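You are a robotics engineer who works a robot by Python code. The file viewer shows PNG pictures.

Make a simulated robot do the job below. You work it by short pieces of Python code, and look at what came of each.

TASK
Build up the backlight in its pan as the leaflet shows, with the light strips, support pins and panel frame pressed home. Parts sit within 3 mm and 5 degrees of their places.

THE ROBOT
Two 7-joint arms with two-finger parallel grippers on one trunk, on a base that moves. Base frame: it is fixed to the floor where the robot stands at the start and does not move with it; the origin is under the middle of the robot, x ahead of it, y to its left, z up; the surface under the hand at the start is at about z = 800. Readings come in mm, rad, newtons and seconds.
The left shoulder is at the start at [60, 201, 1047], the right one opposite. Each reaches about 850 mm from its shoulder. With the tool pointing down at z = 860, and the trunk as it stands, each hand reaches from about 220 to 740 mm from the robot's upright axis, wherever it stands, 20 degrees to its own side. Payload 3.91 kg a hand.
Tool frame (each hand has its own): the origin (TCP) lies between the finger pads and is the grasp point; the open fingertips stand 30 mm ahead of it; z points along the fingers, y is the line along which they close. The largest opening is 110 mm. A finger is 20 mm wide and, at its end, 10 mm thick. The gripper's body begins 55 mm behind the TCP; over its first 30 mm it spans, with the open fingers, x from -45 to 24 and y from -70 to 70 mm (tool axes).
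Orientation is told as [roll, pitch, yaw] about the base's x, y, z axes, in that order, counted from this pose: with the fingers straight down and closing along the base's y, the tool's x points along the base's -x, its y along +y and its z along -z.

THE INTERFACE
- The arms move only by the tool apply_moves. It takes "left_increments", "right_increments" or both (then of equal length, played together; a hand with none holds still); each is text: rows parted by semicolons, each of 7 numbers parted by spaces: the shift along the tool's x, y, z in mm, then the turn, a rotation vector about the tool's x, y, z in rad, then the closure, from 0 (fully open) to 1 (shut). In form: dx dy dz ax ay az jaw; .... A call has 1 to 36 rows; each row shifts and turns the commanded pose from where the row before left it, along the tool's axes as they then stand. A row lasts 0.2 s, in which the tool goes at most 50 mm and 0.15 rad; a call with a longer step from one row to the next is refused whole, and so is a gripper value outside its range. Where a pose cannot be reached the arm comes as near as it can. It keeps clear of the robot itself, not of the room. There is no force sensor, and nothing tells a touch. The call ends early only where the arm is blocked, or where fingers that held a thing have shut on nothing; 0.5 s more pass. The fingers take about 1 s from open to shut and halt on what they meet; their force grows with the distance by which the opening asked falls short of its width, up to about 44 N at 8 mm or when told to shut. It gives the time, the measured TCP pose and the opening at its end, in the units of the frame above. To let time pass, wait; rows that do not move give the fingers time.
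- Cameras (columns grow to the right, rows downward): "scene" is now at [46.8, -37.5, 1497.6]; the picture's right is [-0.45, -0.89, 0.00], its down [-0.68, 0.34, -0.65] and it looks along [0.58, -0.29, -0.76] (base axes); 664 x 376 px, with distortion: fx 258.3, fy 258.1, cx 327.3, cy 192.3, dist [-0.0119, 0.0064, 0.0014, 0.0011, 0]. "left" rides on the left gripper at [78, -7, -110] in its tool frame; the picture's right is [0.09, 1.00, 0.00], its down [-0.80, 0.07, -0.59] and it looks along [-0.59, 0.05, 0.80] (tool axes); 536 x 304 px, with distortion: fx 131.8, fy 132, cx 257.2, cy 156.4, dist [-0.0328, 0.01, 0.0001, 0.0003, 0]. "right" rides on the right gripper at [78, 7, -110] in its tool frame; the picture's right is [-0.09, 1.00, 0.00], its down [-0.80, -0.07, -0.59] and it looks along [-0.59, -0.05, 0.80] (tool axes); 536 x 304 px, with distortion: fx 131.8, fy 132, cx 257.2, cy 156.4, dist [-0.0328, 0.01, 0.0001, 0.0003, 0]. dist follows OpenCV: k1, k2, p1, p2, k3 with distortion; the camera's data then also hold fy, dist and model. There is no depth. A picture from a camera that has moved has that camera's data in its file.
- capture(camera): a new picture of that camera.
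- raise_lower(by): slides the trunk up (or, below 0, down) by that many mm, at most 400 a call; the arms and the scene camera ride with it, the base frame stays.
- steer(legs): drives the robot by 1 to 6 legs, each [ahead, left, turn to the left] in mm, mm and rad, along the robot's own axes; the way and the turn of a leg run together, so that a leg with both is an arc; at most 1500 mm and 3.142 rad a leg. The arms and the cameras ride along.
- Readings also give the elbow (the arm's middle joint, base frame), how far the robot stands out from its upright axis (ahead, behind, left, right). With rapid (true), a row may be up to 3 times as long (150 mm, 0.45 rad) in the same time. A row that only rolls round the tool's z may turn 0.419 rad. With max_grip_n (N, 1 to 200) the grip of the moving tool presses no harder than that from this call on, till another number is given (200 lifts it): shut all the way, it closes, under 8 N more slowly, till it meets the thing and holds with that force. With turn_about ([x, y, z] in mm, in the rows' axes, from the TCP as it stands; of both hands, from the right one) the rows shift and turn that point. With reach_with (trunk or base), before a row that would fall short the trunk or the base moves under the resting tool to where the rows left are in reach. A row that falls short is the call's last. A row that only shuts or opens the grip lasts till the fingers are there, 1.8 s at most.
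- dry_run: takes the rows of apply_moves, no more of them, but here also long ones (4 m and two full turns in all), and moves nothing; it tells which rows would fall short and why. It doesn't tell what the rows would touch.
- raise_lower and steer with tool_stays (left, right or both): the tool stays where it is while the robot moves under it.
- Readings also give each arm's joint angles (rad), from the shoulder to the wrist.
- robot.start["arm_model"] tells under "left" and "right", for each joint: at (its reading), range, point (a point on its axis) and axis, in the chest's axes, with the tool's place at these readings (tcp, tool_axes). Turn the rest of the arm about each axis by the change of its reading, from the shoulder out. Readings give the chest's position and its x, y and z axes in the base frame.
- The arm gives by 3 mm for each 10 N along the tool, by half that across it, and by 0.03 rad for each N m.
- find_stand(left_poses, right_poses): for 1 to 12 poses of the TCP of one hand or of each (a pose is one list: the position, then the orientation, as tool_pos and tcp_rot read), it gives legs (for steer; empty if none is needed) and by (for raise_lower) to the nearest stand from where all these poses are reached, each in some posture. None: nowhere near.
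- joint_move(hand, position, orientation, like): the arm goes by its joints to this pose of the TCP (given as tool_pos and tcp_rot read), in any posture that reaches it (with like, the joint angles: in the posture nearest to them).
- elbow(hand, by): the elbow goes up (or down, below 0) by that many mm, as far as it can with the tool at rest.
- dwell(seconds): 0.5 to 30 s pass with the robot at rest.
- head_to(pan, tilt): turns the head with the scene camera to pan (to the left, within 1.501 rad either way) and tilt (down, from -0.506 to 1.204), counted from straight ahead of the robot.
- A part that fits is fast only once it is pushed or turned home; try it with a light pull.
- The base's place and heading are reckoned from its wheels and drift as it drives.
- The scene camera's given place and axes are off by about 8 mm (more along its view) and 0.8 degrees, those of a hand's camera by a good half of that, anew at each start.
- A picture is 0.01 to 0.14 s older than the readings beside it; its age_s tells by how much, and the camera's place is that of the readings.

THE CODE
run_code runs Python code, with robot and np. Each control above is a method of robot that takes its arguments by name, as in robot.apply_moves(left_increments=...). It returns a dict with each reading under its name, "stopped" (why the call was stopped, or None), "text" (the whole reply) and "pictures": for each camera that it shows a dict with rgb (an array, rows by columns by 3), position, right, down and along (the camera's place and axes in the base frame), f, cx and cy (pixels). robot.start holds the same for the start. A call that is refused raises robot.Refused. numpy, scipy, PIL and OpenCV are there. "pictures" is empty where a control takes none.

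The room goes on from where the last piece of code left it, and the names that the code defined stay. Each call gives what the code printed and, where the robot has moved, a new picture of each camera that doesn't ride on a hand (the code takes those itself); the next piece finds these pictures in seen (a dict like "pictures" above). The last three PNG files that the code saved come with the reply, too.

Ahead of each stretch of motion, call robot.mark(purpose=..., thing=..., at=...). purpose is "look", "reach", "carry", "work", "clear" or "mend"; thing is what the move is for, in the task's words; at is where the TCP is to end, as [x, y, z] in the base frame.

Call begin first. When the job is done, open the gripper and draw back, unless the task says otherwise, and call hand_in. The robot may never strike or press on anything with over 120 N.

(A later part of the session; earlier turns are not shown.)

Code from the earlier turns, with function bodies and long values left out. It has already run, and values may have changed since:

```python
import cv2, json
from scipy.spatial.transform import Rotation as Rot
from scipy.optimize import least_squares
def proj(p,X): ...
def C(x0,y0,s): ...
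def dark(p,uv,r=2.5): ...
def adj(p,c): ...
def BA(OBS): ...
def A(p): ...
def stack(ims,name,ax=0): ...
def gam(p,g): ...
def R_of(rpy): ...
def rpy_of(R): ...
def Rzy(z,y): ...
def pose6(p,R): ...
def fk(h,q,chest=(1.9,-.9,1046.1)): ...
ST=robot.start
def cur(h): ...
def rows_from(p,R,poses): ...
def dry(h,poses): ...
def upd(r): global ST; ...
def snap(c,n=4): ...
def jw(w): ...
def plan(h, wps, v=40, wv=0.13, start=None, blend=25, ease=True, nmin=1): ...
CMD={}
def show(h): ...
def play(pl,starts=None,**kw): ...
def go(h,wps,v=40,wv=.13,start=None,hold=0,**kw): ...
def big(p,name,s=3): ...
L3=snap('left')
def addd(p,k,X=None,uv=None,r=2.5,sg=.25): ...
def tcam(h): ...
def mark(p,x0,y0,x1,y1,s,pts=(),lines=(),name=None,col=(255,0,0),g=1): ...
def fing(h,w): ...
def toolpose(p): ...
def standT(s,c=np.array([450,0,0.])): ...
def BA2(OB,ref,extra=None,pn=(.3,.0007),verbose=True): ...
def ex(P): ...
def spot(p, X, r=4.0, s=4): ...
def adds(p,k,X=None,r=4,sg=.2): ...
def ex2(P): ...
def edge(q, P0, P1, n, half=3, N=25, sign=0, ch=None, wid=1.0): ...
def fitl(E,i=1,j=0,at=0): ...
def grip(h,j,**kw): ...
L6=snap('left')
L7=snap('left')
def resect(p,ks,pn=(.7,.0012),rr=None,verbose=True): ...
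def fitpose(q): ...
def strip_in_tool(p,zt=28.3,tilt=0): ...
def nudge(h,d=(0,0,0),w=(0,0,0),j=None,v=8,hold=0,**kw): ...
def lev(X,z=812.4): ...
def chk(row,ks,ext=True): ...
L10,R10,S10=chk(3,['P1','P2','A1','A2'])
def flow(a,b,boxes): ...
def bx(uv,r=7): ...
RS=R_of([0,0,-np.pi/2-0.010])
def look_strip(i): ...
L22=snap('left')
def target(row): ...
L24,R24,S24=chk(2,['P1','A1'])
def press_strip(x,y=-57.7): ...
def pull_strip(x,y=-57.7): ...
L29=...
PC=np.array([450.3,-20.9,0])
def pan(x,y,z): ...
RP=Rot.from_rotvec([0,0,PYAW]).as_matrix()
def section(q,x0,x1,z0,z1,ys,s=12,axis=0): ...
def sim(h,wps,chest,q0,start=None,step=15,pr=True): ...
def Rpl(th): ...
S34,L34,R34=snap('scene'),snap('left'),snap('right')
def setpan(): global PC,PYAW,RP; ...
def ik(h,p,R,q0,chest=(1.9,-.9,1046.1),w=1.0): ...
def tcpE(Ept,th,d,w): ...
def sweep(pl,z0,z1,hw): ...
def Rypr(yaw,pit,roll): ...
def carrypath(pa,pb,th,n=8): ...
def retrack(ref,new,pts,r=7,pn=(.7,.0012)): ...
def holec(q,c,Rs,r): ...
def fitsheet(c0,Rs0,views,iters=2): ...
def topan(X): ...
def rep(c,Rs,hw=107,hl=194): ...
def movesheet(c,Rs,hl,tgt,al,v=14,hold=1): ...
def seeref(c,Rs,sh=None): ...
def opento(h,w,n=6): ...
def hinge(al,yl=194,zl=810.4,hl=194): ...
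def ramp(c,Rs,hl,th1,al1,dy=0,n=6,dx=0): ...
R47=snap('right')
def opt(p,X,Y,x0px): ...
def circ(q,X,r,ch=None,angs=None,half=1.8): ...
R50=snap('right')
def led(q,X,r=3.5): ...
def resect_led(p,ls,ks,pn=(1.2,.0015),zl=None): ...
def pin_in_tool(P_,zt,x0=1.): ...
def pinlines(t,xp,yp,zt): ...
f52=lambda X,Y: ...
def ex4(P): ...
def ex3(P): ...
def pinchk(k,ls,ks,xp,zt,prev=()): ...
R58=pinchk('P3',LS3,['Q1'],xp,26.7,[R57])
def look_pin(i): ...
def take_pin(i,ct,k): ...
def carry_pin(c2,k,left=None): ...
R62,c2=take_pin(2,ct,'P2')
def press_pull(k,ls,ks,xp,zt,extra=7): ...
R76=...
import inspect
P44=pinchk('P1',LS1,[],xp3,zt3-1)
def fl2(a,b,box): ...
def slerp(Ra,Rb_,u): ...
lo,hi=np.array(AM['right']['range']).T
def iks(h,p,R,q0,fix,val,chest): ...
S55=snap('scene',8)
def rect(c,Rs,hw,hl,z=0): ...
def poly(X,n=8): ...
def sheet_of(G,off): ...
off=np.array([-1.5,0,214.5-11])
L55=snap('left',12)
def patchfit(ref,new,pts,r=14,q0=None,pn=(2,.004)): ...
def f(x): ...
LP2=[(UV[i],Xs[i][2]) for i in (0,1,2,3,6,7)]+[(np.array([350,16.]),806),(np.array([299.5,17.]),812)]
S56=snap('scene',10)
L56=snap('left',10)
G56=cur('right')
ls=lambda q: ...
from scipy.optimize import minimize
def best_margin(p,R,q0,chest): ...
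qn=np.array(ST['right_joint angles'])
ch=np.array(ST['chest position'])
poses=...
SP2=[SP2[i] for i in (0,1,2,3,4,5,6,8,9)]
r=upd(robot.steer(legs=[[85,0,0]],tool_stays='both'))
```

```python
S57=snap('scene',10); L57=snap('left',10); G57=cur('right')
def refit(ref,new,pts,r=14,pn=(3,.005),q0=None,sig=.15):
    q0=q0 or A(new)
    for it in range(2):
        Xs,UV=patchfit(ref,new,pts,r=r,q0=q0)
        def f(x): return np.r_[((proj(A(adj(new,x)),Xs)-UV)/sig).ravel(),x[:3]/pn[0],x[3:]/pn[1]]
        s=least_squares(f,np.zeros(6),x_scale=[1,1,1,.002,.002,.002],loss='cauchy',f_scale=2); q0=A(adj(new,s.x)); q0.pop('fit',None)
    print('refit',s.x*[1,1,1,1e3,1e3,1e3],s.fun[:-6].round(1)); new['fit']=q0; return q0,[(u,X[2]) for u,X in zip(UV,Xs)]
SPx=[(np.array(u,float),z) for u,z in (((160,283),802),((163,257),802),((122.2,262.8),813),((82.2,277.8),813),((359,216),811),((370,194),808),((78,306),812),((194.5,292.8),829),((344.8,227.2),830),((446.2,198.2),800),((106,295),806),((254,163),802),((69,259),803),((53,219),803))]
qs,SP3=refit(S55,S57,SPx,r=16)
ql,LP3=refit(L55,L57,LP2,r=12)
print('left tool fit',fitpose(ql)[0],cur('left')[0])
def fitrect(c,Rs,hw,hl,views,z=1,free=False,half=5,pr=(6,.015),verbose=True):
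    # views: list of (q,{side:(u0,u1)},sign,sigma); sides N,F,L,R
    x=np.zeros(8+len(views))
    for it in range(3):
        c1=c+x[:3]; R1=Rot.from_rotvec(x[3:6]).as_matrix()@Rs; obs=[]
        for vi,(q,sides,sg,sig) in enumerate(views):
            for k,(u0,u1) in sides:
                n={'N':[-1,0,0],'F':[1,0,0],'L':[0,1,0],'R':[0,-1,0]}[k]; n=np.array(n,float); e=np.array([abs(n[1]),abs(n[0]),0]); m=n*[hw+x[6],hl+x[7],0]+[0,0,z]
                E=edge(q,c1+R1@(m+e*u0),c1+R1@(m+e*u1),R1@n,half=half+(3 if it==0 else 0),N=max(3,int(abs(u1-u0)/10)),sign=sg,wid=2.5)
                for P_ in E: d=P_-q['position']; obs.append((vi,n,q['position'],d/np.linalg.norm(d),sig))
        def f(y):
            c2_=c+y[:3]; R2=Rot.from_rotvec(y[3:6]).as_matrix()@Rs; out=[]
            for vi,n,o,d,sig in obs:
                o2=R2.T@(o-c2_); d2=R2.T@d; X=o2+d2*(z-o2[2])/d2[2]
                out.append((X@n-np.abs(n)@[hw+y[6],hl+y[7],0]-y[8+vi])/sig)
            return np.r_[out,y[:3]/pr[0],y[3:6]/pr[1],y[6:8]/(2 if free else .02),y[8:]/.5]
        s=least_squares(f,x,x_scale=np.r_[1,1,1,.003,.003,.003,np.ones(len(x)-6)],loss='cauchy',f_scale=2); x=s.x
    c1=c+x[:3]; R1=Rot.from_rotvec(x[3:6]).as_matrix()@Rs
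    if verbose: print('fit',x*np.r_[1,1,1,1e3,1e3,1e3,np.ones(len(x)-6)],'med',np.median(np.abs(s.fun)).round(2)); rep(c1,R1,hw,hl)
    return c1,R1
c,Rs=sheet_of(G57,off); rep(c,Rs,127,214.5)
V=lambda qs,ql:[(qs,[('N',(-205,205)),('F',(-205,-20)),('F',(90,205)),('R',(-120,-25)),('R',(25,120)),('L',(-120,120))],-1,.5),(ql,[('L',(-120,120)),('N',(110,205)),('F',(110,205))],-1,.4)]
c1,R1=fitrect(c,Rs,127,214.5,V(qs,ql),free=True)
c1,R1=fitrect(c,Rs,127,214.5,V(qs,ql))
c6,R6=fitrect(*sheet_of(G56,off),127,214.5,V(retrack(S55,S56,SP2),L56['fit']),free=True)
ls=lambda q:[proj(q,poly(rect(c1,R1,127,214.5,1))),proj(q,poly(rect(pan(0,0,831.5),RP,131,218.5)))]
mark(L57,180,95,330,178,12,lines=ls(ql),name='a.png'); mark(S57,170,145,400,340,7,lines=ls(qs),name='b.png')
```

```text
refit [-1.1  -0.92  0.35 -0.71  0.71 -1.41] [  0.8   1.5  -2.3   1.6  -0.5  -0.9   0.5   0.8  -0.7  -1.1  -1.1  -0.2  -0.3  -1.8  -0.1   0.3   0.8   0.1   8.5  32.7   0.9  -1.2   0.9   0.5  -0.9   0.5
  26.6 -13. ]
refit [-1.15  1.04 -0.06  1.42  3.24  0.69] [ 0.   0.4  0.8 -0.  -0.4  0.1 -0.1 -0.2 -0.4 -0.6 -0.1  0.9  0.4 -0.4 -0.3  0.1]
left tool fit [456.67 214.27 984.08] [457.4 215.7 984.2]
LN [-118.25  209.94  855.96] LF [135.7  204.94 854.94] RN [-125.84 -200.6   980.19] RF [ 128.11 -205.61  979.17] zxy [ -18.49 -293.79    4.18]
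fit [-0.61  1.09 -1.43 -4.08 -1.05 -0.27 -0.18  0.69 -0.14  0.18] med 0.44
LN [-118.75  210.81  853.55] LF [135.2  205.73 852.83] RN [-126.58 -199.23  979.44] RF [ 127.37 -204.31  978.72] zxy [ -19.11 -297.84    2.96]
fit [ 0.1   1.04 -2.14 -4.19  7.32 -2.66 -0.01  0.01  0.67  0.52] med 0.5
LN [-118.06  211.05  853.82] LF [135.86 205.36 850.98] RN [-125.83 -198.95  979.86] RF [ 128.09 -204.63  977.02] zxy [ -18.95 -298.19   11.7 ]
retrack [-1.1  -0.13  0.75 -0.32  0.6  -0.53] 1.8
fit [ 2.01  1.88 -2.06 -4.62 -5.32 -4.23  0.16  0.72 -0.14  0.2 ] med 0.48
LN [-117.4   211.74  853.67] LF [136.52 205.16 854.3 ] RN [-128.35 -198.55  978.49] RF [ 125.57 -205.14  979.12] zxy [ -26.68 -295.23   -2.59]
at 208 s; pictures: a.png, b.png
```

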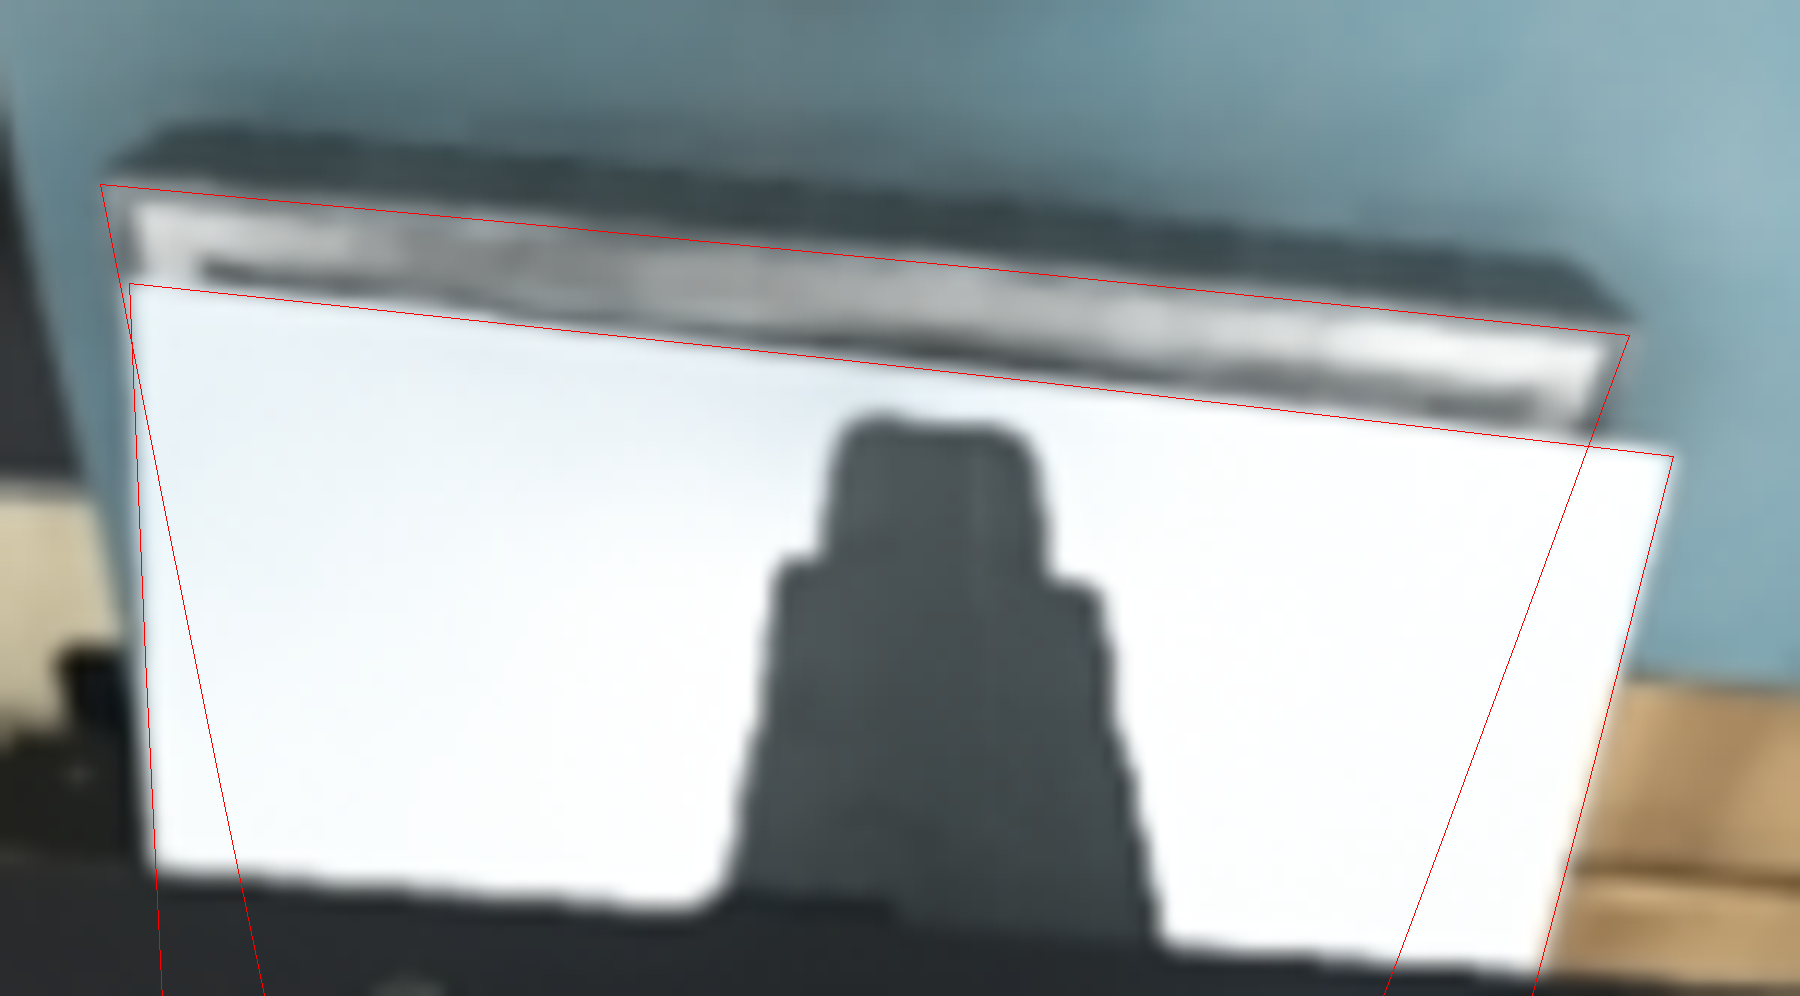

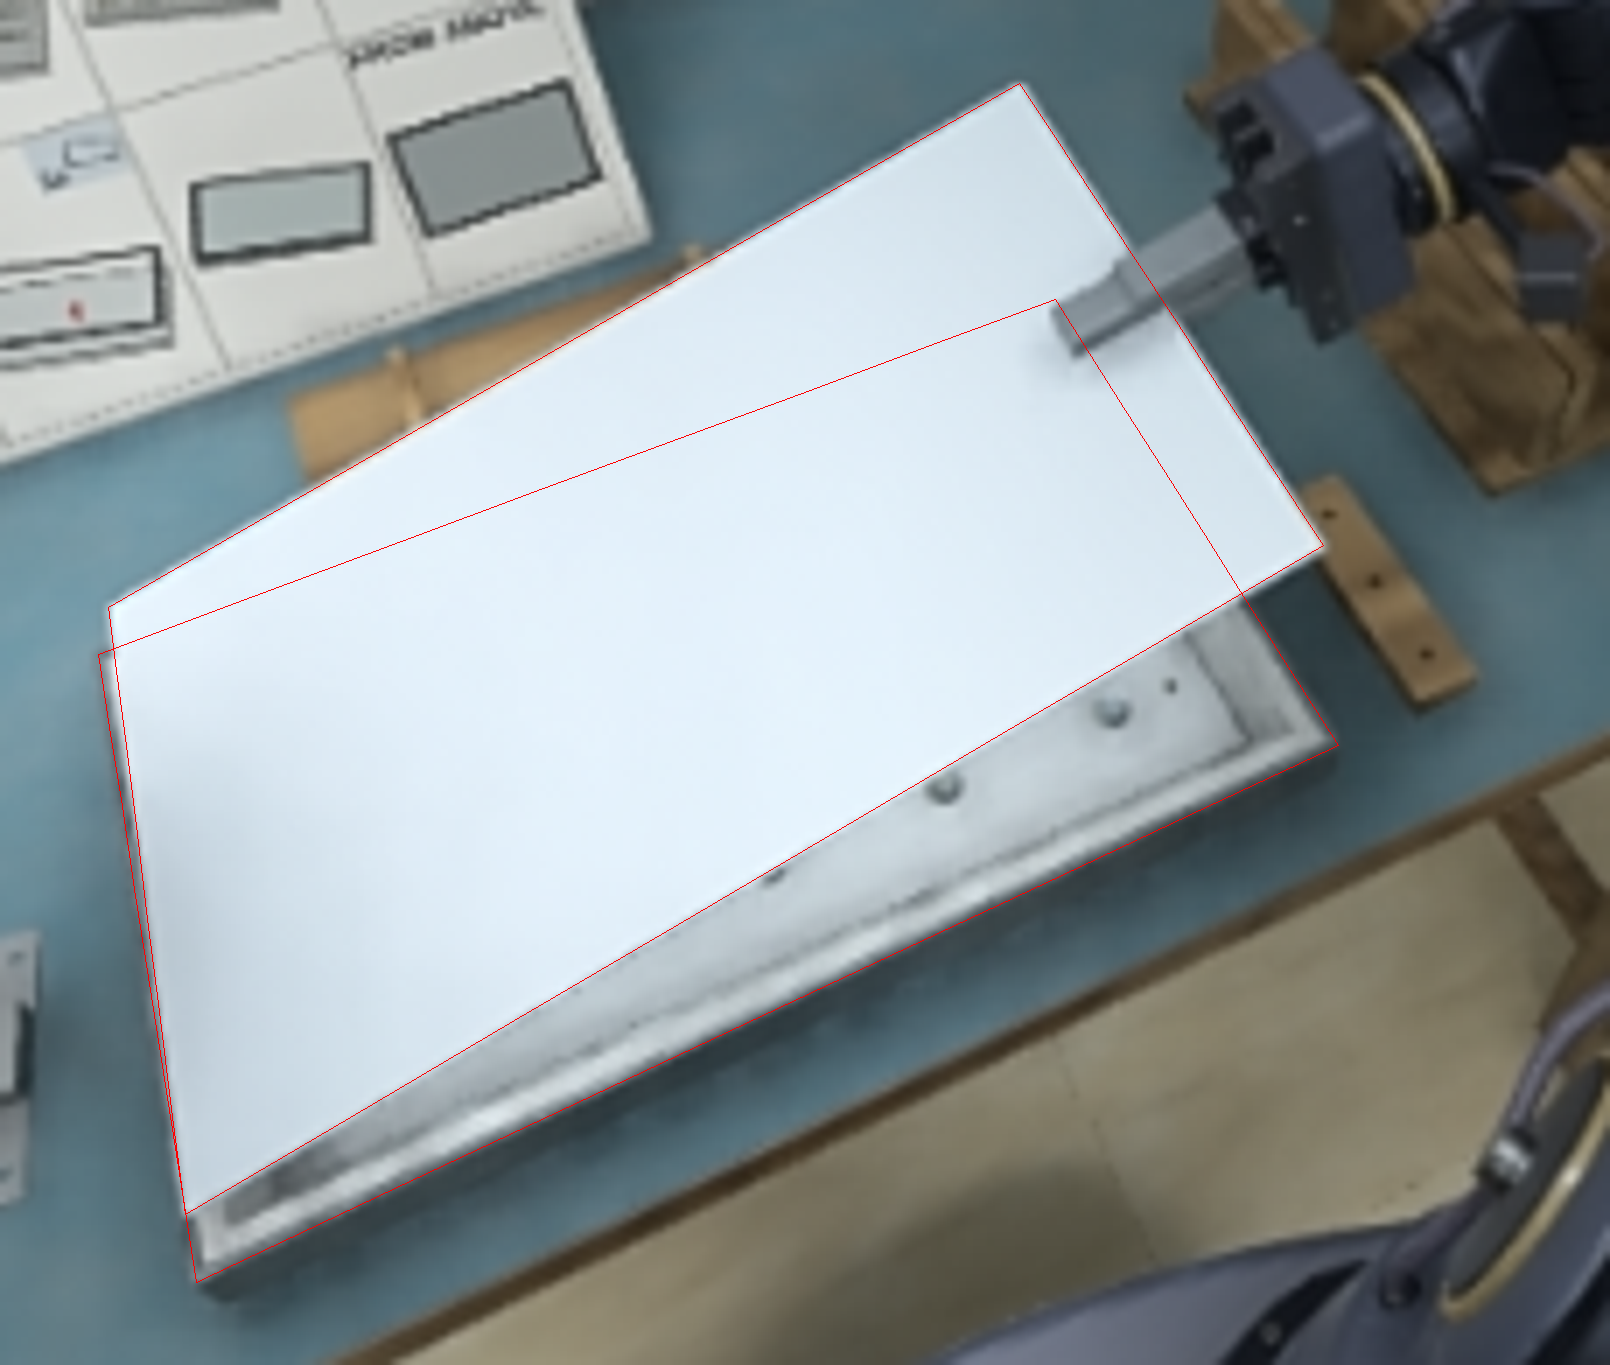

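```python
SP3=[SP3[i] for i in range(14) if i not in (9,13)]
HW,HL=127,215
c1,R1=fitrect(c,Rs,HW,HL,V(qs,ql))
def sheetpose(c,Rs,hl,tgt,al,roll=0):
    Rt=RP@Rot.from_rotvec([-al,0,0]).as_matrix()@Rot.from_rotvec([0,roll,0]).as_matrix(); dR=Rt@Rs.T; e=c+Rs@[0,hl,0]
    p,R=CMD['right']; p2=pan(*tgt)+dR@(p-e); print('move',p2-p,Rot.from_matrix(dR).as_rotvec()*1e3)
    return p2,dR@R,pan(*tgt)-Rt@[0,hl,0],Rt
p2,R2,ct_,Rt_=sheetpose(c1,R1,HL,(0,211,838),.24)
ch=np.array(ST['chest position']); qn=np.array(ST['right_joint angles'])
qq,m=best_margin(p2,R2,qn,ch); print(qq,m,np.round(fk('right',qq,ch)[2]))
r=dry('right',[(p2,R2,1)])
if 'every row' in r['text']:
    robot.mark(purpose='carry',thing='diffuser plate',at=[float(v) for v in p2])
    pl={'right':plan('right',[(p2,R2,None)],v=9,wv=.015,start=CMD['right']),'left':plan('left',[(pan(1,208,897),RS,1)],v=18,start=CMD['left'])}
    pl['right']+=pl['right'][-1:]
    play(pl,dict(CMD)); print(ST['right_joint angles'])
    S58=snap('scene',10); L58=snap('left',10)
    qs=retrack(S57,S58,SP3); big(L58,'a.png',3)
```

```text
fit [-0.3   1.06 -1.74 -4.15  2.58 -1.34 -0.    0.    0.1   0.23] med 0.42
LN [-118.44  211.39  853.52] LF [135.5  206.04 851.88] RN [-126.28 -199.58  979.78] RF [ 127.66 -204.93  978.14] zxy [ -19.08 -298.01    6.75]
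move [ -0.92  -4.3  -38.19] [57.87 -7.66 20.87]
[-2.11 -0.88 -2.47  1.57 -2.76 -1.32  2.52] 0.098 [[  64. -110.  896.]
 [  64. -166. 1047.]
 [ 104. -251. 1085.]
 [ 197. -450. 1174.]
 [ 276. -439. 1114.]
 [ 444. -418.  986.]
 [ 445. -350.  970.]]
every row is in reach
right pos [ 444.8 -218.1  936.2] rpy [1.334, -0.004, -0.009] w 1.6 elbow [188.6, -458.7, 1156.3] chest [5.3, 35.9, 1047.0] t 210.7 | err [-1.08  0.4  -2.11] [-1.02 -1.46  0.08]
left pos [453.2 185.8 896.1] rpy [-0.002, 0.0, -1.582] w 0.3 elbow [257.8, 323.7, 1309.7] chest [5.3, 35.9, 1047.0] t 210.7 | err [ 1.1  -0.52 -0.9 ] [ 0.02  2.   -1.2 ]
[-2.049, -0.92, -2.356, 1.574, -2.848, -1.295, 2.592]
retrack [ 0.06  0.79 -0.57  0.64  0.3   0.19] 7.1
at 211 s; pictures: scene, a.png
```

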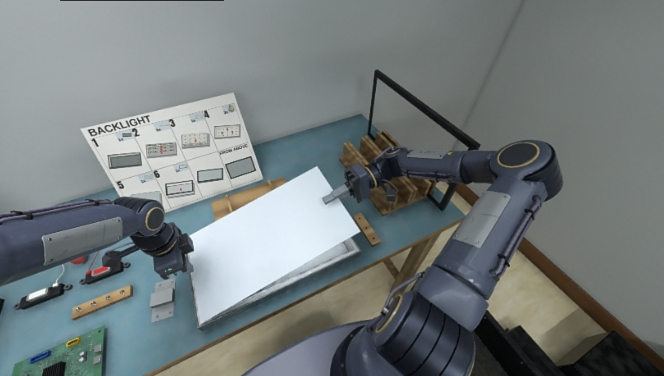

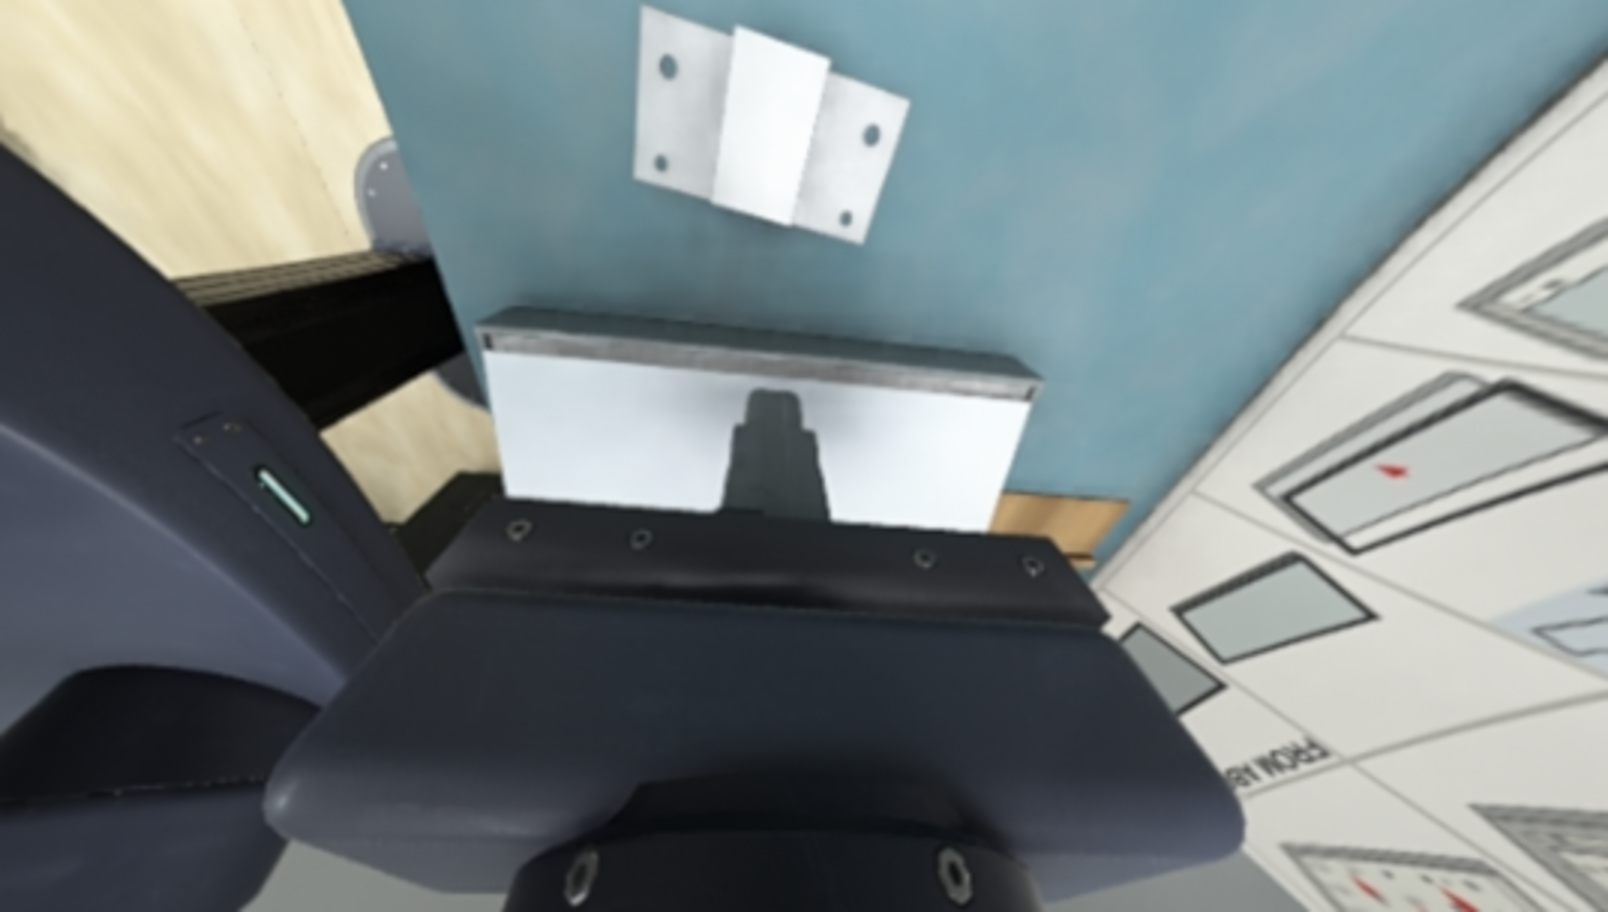

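```python
LPx=LP2[:5]+[(proj(L55['fit'],pan(sx*131,218.5,831.5)),831.5) for sx in (-1,1)]
ql,LP4=refit(L55,L58,LPx,r=8,sig=.2)
print('left tool fit',fitpose(ql)[0],cur('left')[0])
V=lambda qs,ql:[(qs,[('N',(-205,205)),('F',(-205,195)),('R',(-120,-25)),('R',(25,120)),('L',(-120,-20))],-1,.5),(ql,[('L',(-120,120)),('N',(140,208)),('F',(140,208))],-1,.25)]
c1,R1=fitrect(ct_+[0,0,-2],Rt_,HW,HL,V(qs,ql),half=2.5,pr=(3,.005))
def corners(Lp,c1,R1,name='a.png',hw=HW,hl=HL,z=1,g=1):
    q=Lp['fit']; ls=[proj(q,poly(rect(c1,R1,hw,hl,z),40))]+[proj(q,poly(rect(pan(0,0,831.5),RP,a,b),40)) for a,b in ((131,218.5),(128,215.5))]
    rows=[]
    for l in ((),ls):
        ims=[]
        for sx in (-1,1):
            u,v=np.round(proj(q,pan(sx*124,208,831))).astype(int); ims.append(mark(Lp,u-20,v-13,u+20,v+13,22,lines=l,g=g))
        rows.append(stack(ims,name,1))
    stack(rows,name,0)
corners(L58,c1,R1)
```

```text
refit [-1.83 -1.77  0.07 -1.79  2.32 -0.4 ] [-0.6  1.6  0.  -0.3  0.2  0.7  0.3 -0.7  0.4 -0.9 -9.8 -1.6 22.5  6.4]
left tool fit [452.72 186.53 896.01] [453.2 185.8 896.1]
fit [-0.58  0.39  1.4  -2.56  5.46 -3.81 -0.    0.    0.79 -0.42] med 0.44
LN [-127.07  211.74  837.55] LF [126.93 210.77 836.17] RN [-128.1  -205.67  940.85] RF [ 125.89 -206.64  939.48] zxy [  -2.48 -242.63    5.59]
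at 211 s; pictures: a.png
```

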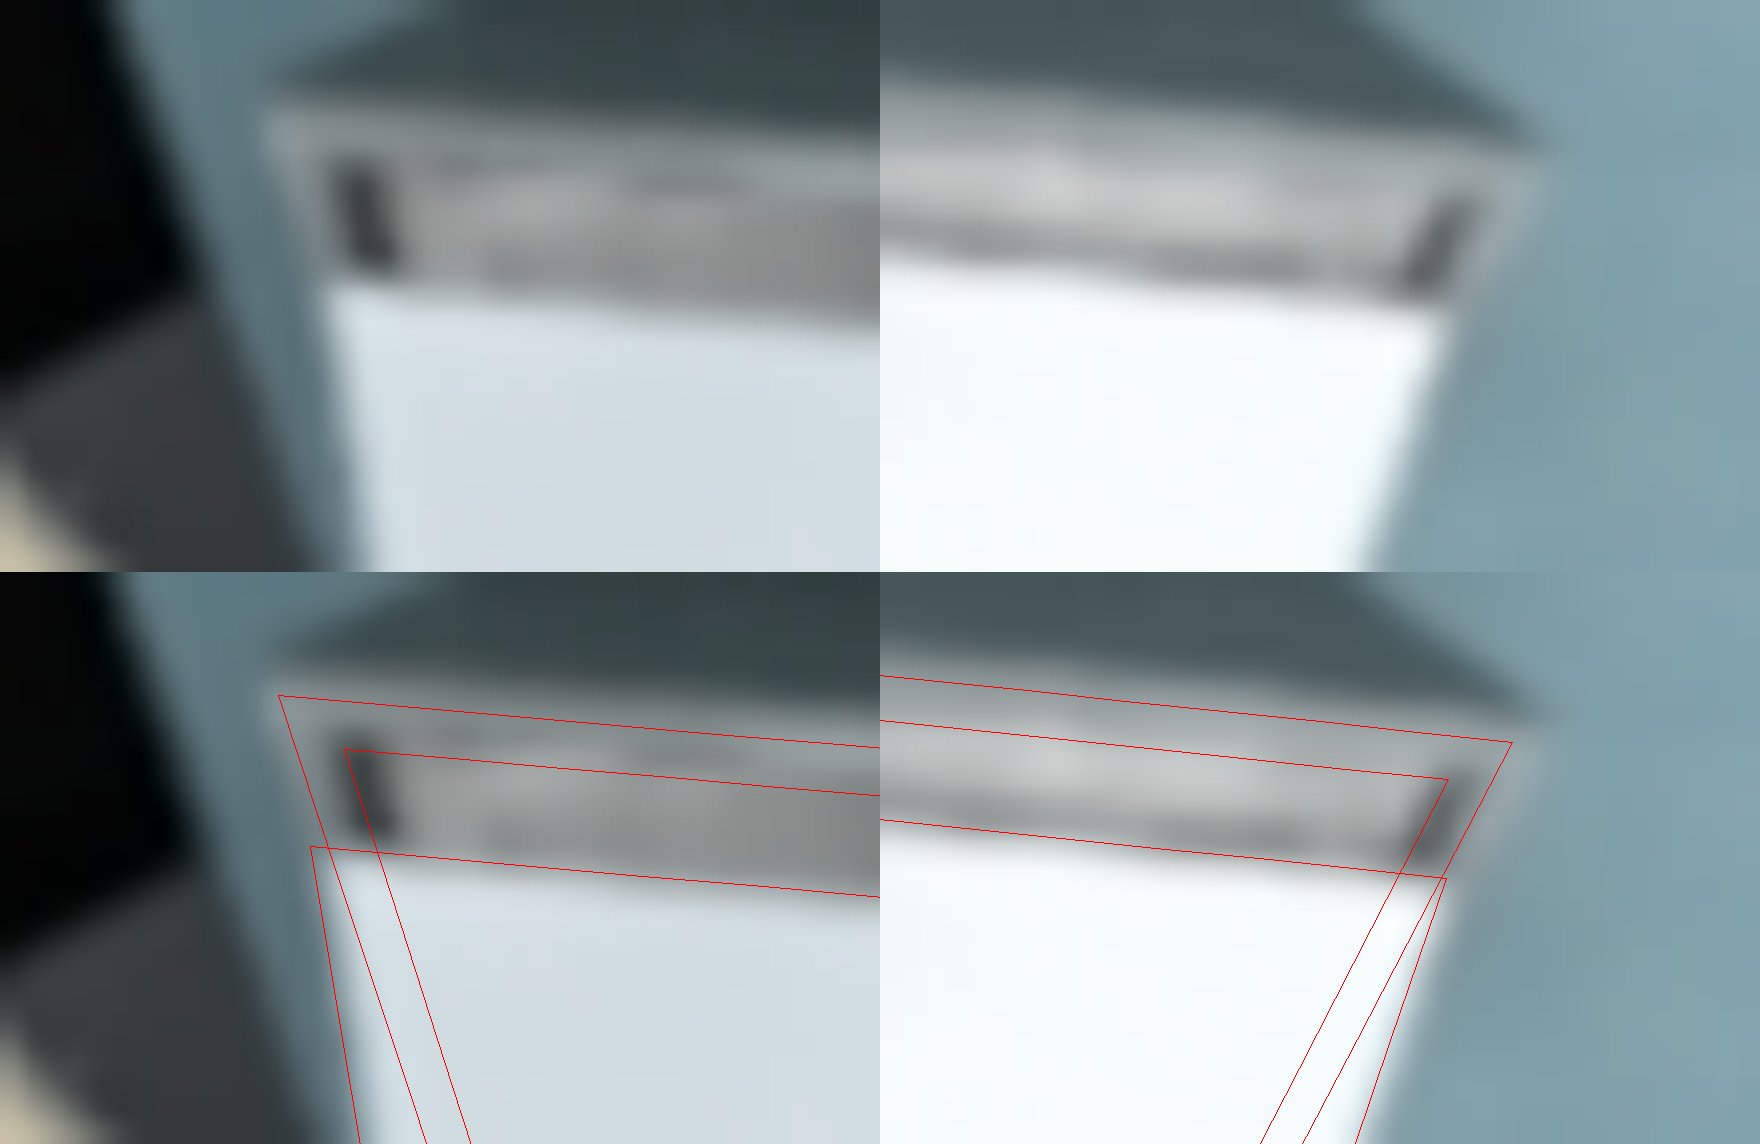

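```python
pics={k:v for k,v in list(globals().items()) if isinstance(v,dict) and 'fit' in v and 'st' in v and v.get('cam') in('right','left') and k[0].isupper() and k[-1]!='_'}
for k,v in pics.items(): print(k,round(v['st']['time']),topan(v['fit']['position']).round(0),end='; ')
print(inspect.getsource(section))
```

```text
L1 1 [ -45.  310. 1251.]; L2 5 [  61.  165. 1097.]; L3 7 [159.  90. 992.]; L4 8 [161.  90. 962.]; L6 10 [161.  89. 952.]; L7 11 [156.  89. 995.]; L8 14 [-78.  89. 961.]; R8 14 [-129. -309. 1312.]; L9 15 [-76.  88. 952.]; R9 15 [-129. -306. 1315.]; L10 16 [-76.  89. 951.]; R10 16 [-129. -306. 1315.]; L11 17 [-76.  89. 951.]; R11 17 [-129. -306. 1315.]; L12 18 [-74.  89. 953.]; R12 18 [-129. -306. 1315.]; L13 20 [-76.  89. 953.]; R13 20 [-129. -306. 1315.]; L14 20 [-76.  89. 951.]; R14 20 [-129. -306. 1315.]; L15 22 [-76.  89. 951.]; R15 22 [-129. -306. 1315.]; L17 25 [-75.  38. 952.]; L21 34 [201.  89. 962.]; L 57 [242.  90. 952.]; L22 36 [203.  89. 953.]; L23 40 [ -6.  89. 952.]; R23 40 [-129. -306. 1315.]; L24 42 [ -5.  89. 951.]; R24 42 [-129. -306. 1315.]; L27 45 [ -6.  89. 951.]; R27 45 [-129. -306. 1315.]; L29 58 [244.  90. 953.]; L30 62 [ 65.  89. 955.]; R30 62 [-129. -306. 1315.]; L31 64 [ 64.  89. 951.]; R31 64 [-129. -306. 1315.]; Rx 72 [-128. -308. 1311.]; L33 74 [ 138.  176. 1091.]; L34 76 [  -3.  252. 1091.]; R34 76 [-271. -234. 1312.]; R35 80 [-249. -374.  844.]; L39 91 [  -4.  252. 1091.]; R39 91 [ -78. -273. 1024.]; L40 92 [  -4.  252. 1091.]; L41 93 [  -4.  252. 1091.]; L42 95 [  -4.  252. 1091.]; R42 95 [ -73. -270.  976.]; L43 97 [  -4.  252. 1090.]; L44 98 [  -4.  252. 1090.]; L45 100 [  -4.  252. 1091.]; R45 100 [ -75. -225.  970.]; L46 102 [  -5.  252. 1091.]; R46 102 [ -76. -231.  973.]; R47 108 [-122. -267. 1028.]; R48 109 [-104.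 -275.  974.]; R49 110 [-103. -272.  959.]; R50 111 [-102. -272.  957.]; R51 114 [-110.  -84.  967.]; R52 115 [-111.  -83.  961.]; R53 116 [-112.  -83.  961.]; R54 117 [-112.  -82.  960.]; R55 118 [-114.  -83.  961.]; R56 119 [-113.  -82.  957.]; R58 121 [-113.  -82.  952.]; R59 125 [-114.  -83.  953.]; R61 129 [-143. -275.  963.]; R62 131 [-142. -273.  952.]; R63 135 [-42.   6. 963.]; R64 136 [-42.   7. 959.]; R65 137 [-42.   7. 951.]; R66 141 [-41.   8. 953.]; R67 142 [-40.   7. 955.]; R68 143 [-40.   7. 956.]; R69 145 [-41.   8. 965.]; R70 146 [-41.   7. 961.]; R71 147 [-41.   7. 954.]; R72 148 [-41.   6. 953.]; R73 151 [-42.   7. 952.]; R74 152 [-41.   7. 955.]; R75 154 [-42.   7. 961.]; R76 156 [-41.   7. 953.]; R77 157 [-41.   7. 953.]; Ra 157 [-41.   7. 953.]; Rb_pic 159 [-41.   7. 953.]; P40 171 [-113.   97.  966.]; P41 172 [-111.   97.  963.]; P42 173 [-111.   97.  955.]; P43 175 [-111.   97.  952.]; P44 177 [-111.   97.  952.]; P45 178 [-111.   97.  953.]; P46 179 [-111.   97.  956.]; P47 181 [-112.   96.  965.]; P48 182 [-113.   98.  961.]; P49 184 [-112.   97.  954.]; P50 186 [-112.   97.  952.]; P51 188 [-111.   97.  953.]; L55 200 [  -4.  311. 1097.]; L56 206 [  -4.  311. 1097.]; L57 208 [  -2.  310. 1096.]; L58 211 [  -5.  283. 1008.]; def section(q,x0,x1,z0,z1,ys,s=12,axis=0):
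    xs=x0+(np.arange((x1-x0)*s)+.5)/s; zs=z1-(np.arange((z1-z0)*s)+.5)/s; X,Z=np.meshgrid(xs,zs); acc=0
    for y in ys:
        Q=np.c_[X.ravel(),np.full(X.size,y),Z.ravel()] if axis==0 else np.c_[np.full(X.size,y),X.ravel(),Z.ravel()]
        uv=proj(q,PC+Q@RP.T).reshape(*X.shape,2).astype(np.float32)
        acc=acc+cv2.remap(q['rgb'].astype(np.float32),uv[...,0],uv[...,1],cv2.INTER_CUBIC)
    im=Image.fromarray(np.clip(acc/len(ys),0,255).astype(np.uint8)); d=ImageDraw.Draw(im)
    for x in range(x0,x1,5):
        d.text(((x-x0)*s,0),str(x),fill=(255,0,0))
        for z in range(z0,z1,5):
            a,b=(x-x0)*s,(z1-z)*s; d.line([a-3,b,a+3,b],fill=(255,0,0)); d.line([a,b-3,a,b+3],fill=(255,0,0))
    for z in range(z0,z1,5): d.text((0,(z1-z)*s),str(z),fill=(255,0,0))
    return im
at 211 s; pictures: none, as the robot has not moved
```

```python
def sec(q,x0,x1,z0,z1,ys,s,axis):
    xs=x0+(np.arange((x1-x0)*s)+.5)/s; zs=z1-(np.arange((z1-z0)*s)+.5)/s; X,Z=np.meshgrid(xs,zs); acc=0
    for y in ys:
        Q=np.c_[X.ravel(),np.full(X.size,y),Z.ravel()] if axis==0 else np.c_[np.full(X.size,y),X.ravel(),Z.ravel()]
        uv=proj(q,PC+Q@RP.T).reshape(*X.shape,2).astype(np.float32); acc=acc+cv2.remap(q['rgb'].astype(np.float32),uv[...,0],uv[...,1],cv2.INTER_CUBIC)
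    return acc/len(ys)
def F(p): q=dict(p['fit']); q['rgb']=p['rgb']; return q
ims=[]
for p_,ys in ((R62,np.arange(-205,-170,3)),(P44,np.arange(50,140,5)),(L10,np.arange(50,130,5)),(R76,np.arange(-40,50,5)),(L24,np.arange(50,130,5))):
    ims.append(section(F(p_),-140,-115,820,842,ys,s=16))
r1=stack(ims,'a.png',1); ims=[]
for p_,ys in ((L6,np.arange(150,190,3)),(L22,np.arange(140,190,3)),(L29,np.arange(150,190,3)),(L3,np.arange(140,190,3)),(L7,np.arange(140,190,3))):
    ims.append(section(F(p_),115,140,820,842,ys,s=16))
r2=stack(ims,'a.png',1); ims=[]
for p_,ys in ((P44,np.arange(-100,-50,4)),(L24,np.arange(-40,40,4)),(L34,np.arange(-100,100,8)),(L55,np.arange(-100,100,8)),(L58,np.arange(-100,100,8))):
    ims.append(section(F(p_),205,230,820,842,ys,s=16,axis=1))
r3=stack(ims,'a.png',1); ims=[]
for p_,ys in ((R62,np.arange(-110,-60,4)),(R50,np.arange(-100,-40,4)),(R58,np.arange(-100,-50,4)),(R47,np.arange(-100,-40,4)),(R76,np.arange(-60,0,4))):
    ims.append(section(F(p_),-230,-205,820,842,ys,s=16,axis=1))
r4=stack(ims,'a.png',1); stack([r1,r2,r3,r4],'a.png',0)
```

```text
at 211 s; pictures: a.png
```

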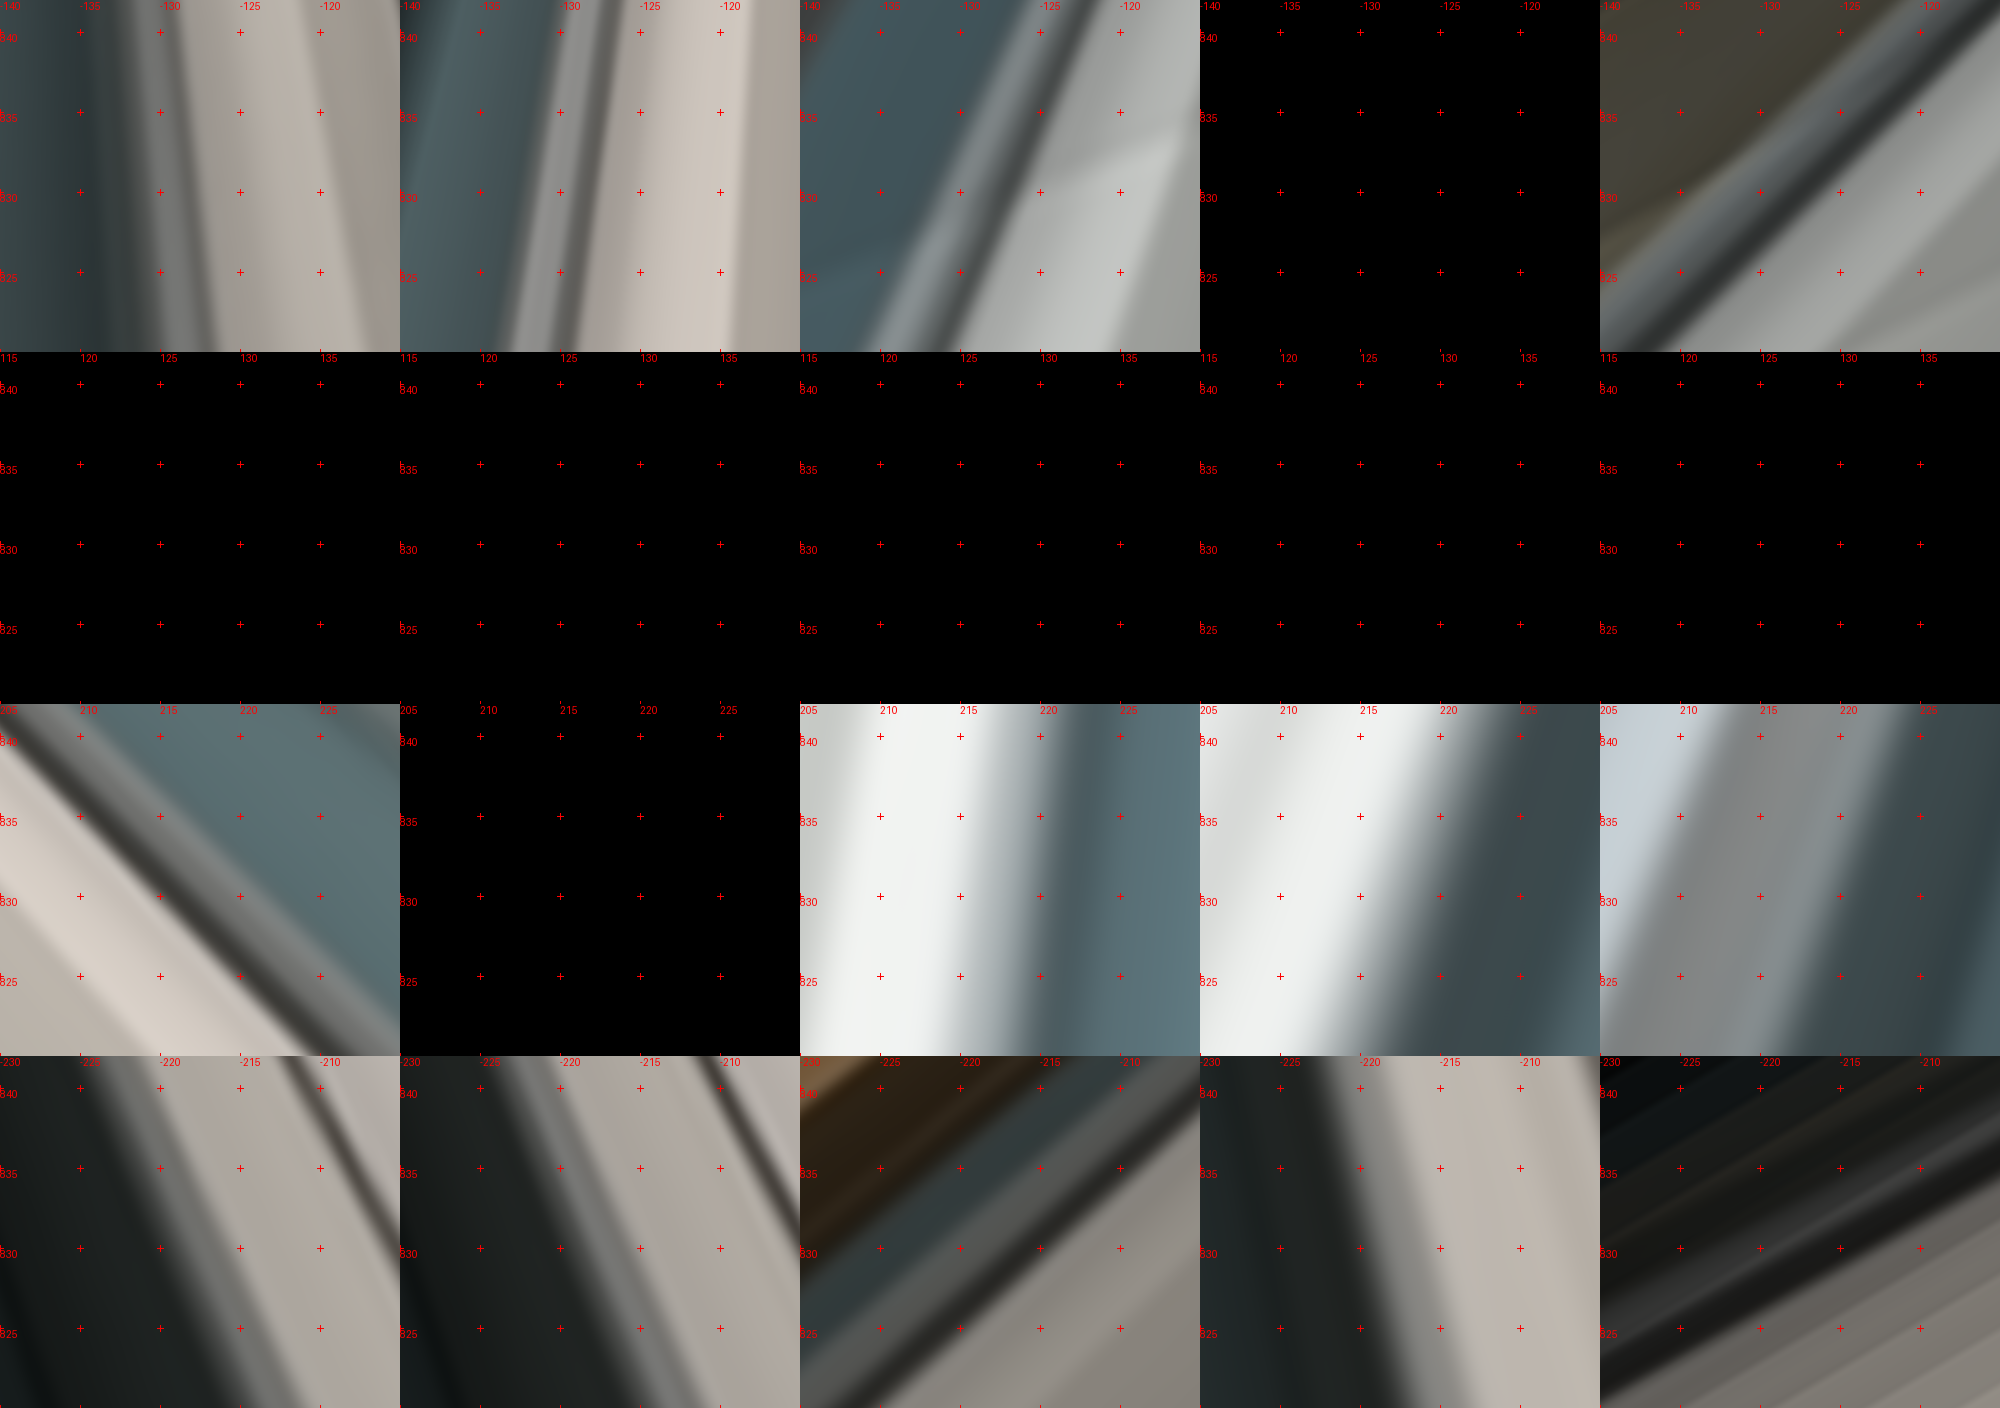

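```python
p,R=CMD['right']
R2=Rot.from_rotvec([0,0,.001]).as_matrix()@R
r=go('right',[(p+[.6,1.5,-8.5],R2,None,3),(p+[.65,4.5,-8.5],R2,None,1.5)],start=CMD['right'],hold=1); print(ST['right_joint angles'])
S59=snap('scene',10); L59=snap('left',10)
LP4=LP4[:5]
qs=retrack(S57,S59,SP3); ql=retrack(L58,L59,LP4)
c1,R1=fitrect(c1+[0,4.5,-8],R1,HW,HL,V(qs,ql),half=2,pr=(3,.005))
corners(L59,c1,R1)
```

```text
right pos [ 446.9 -215.7  930. ] rpy [1.336, -0.002, -0.012] w 1.6 elbow [189.6, -459.6, 1152.2] chest [5.3, 35.9, 1047.0] t 212.3 | err [ 0.37 -1.7   0.19] [ 0.99  0.52 -3.91]
[-2.058, -0.937, -2.363, 1.576, -2.852, -1.278, 2.585]
retrack [ 0.59  0.77 -0.43  0.65 -0.26  0.2 ] 5.3
retrack [-0.07 -0.13  0.08  0.01 -0.15  0.22] 0.3
fit [ 1.21 -0.8   0.67  2.54 -5.95  3.01  0.    0.    0.12  0.3 ] med 0.31
LN [-126.22  215.2   830.01] LF [127.78 214.99 830.13] RN [-126.61 -202.48  932.23] RF [ 127.39 -202.68  932.35] zxy [  -0.92 -240.02   -0.5 ]
at 212 s; pictures: scene, a.png
```

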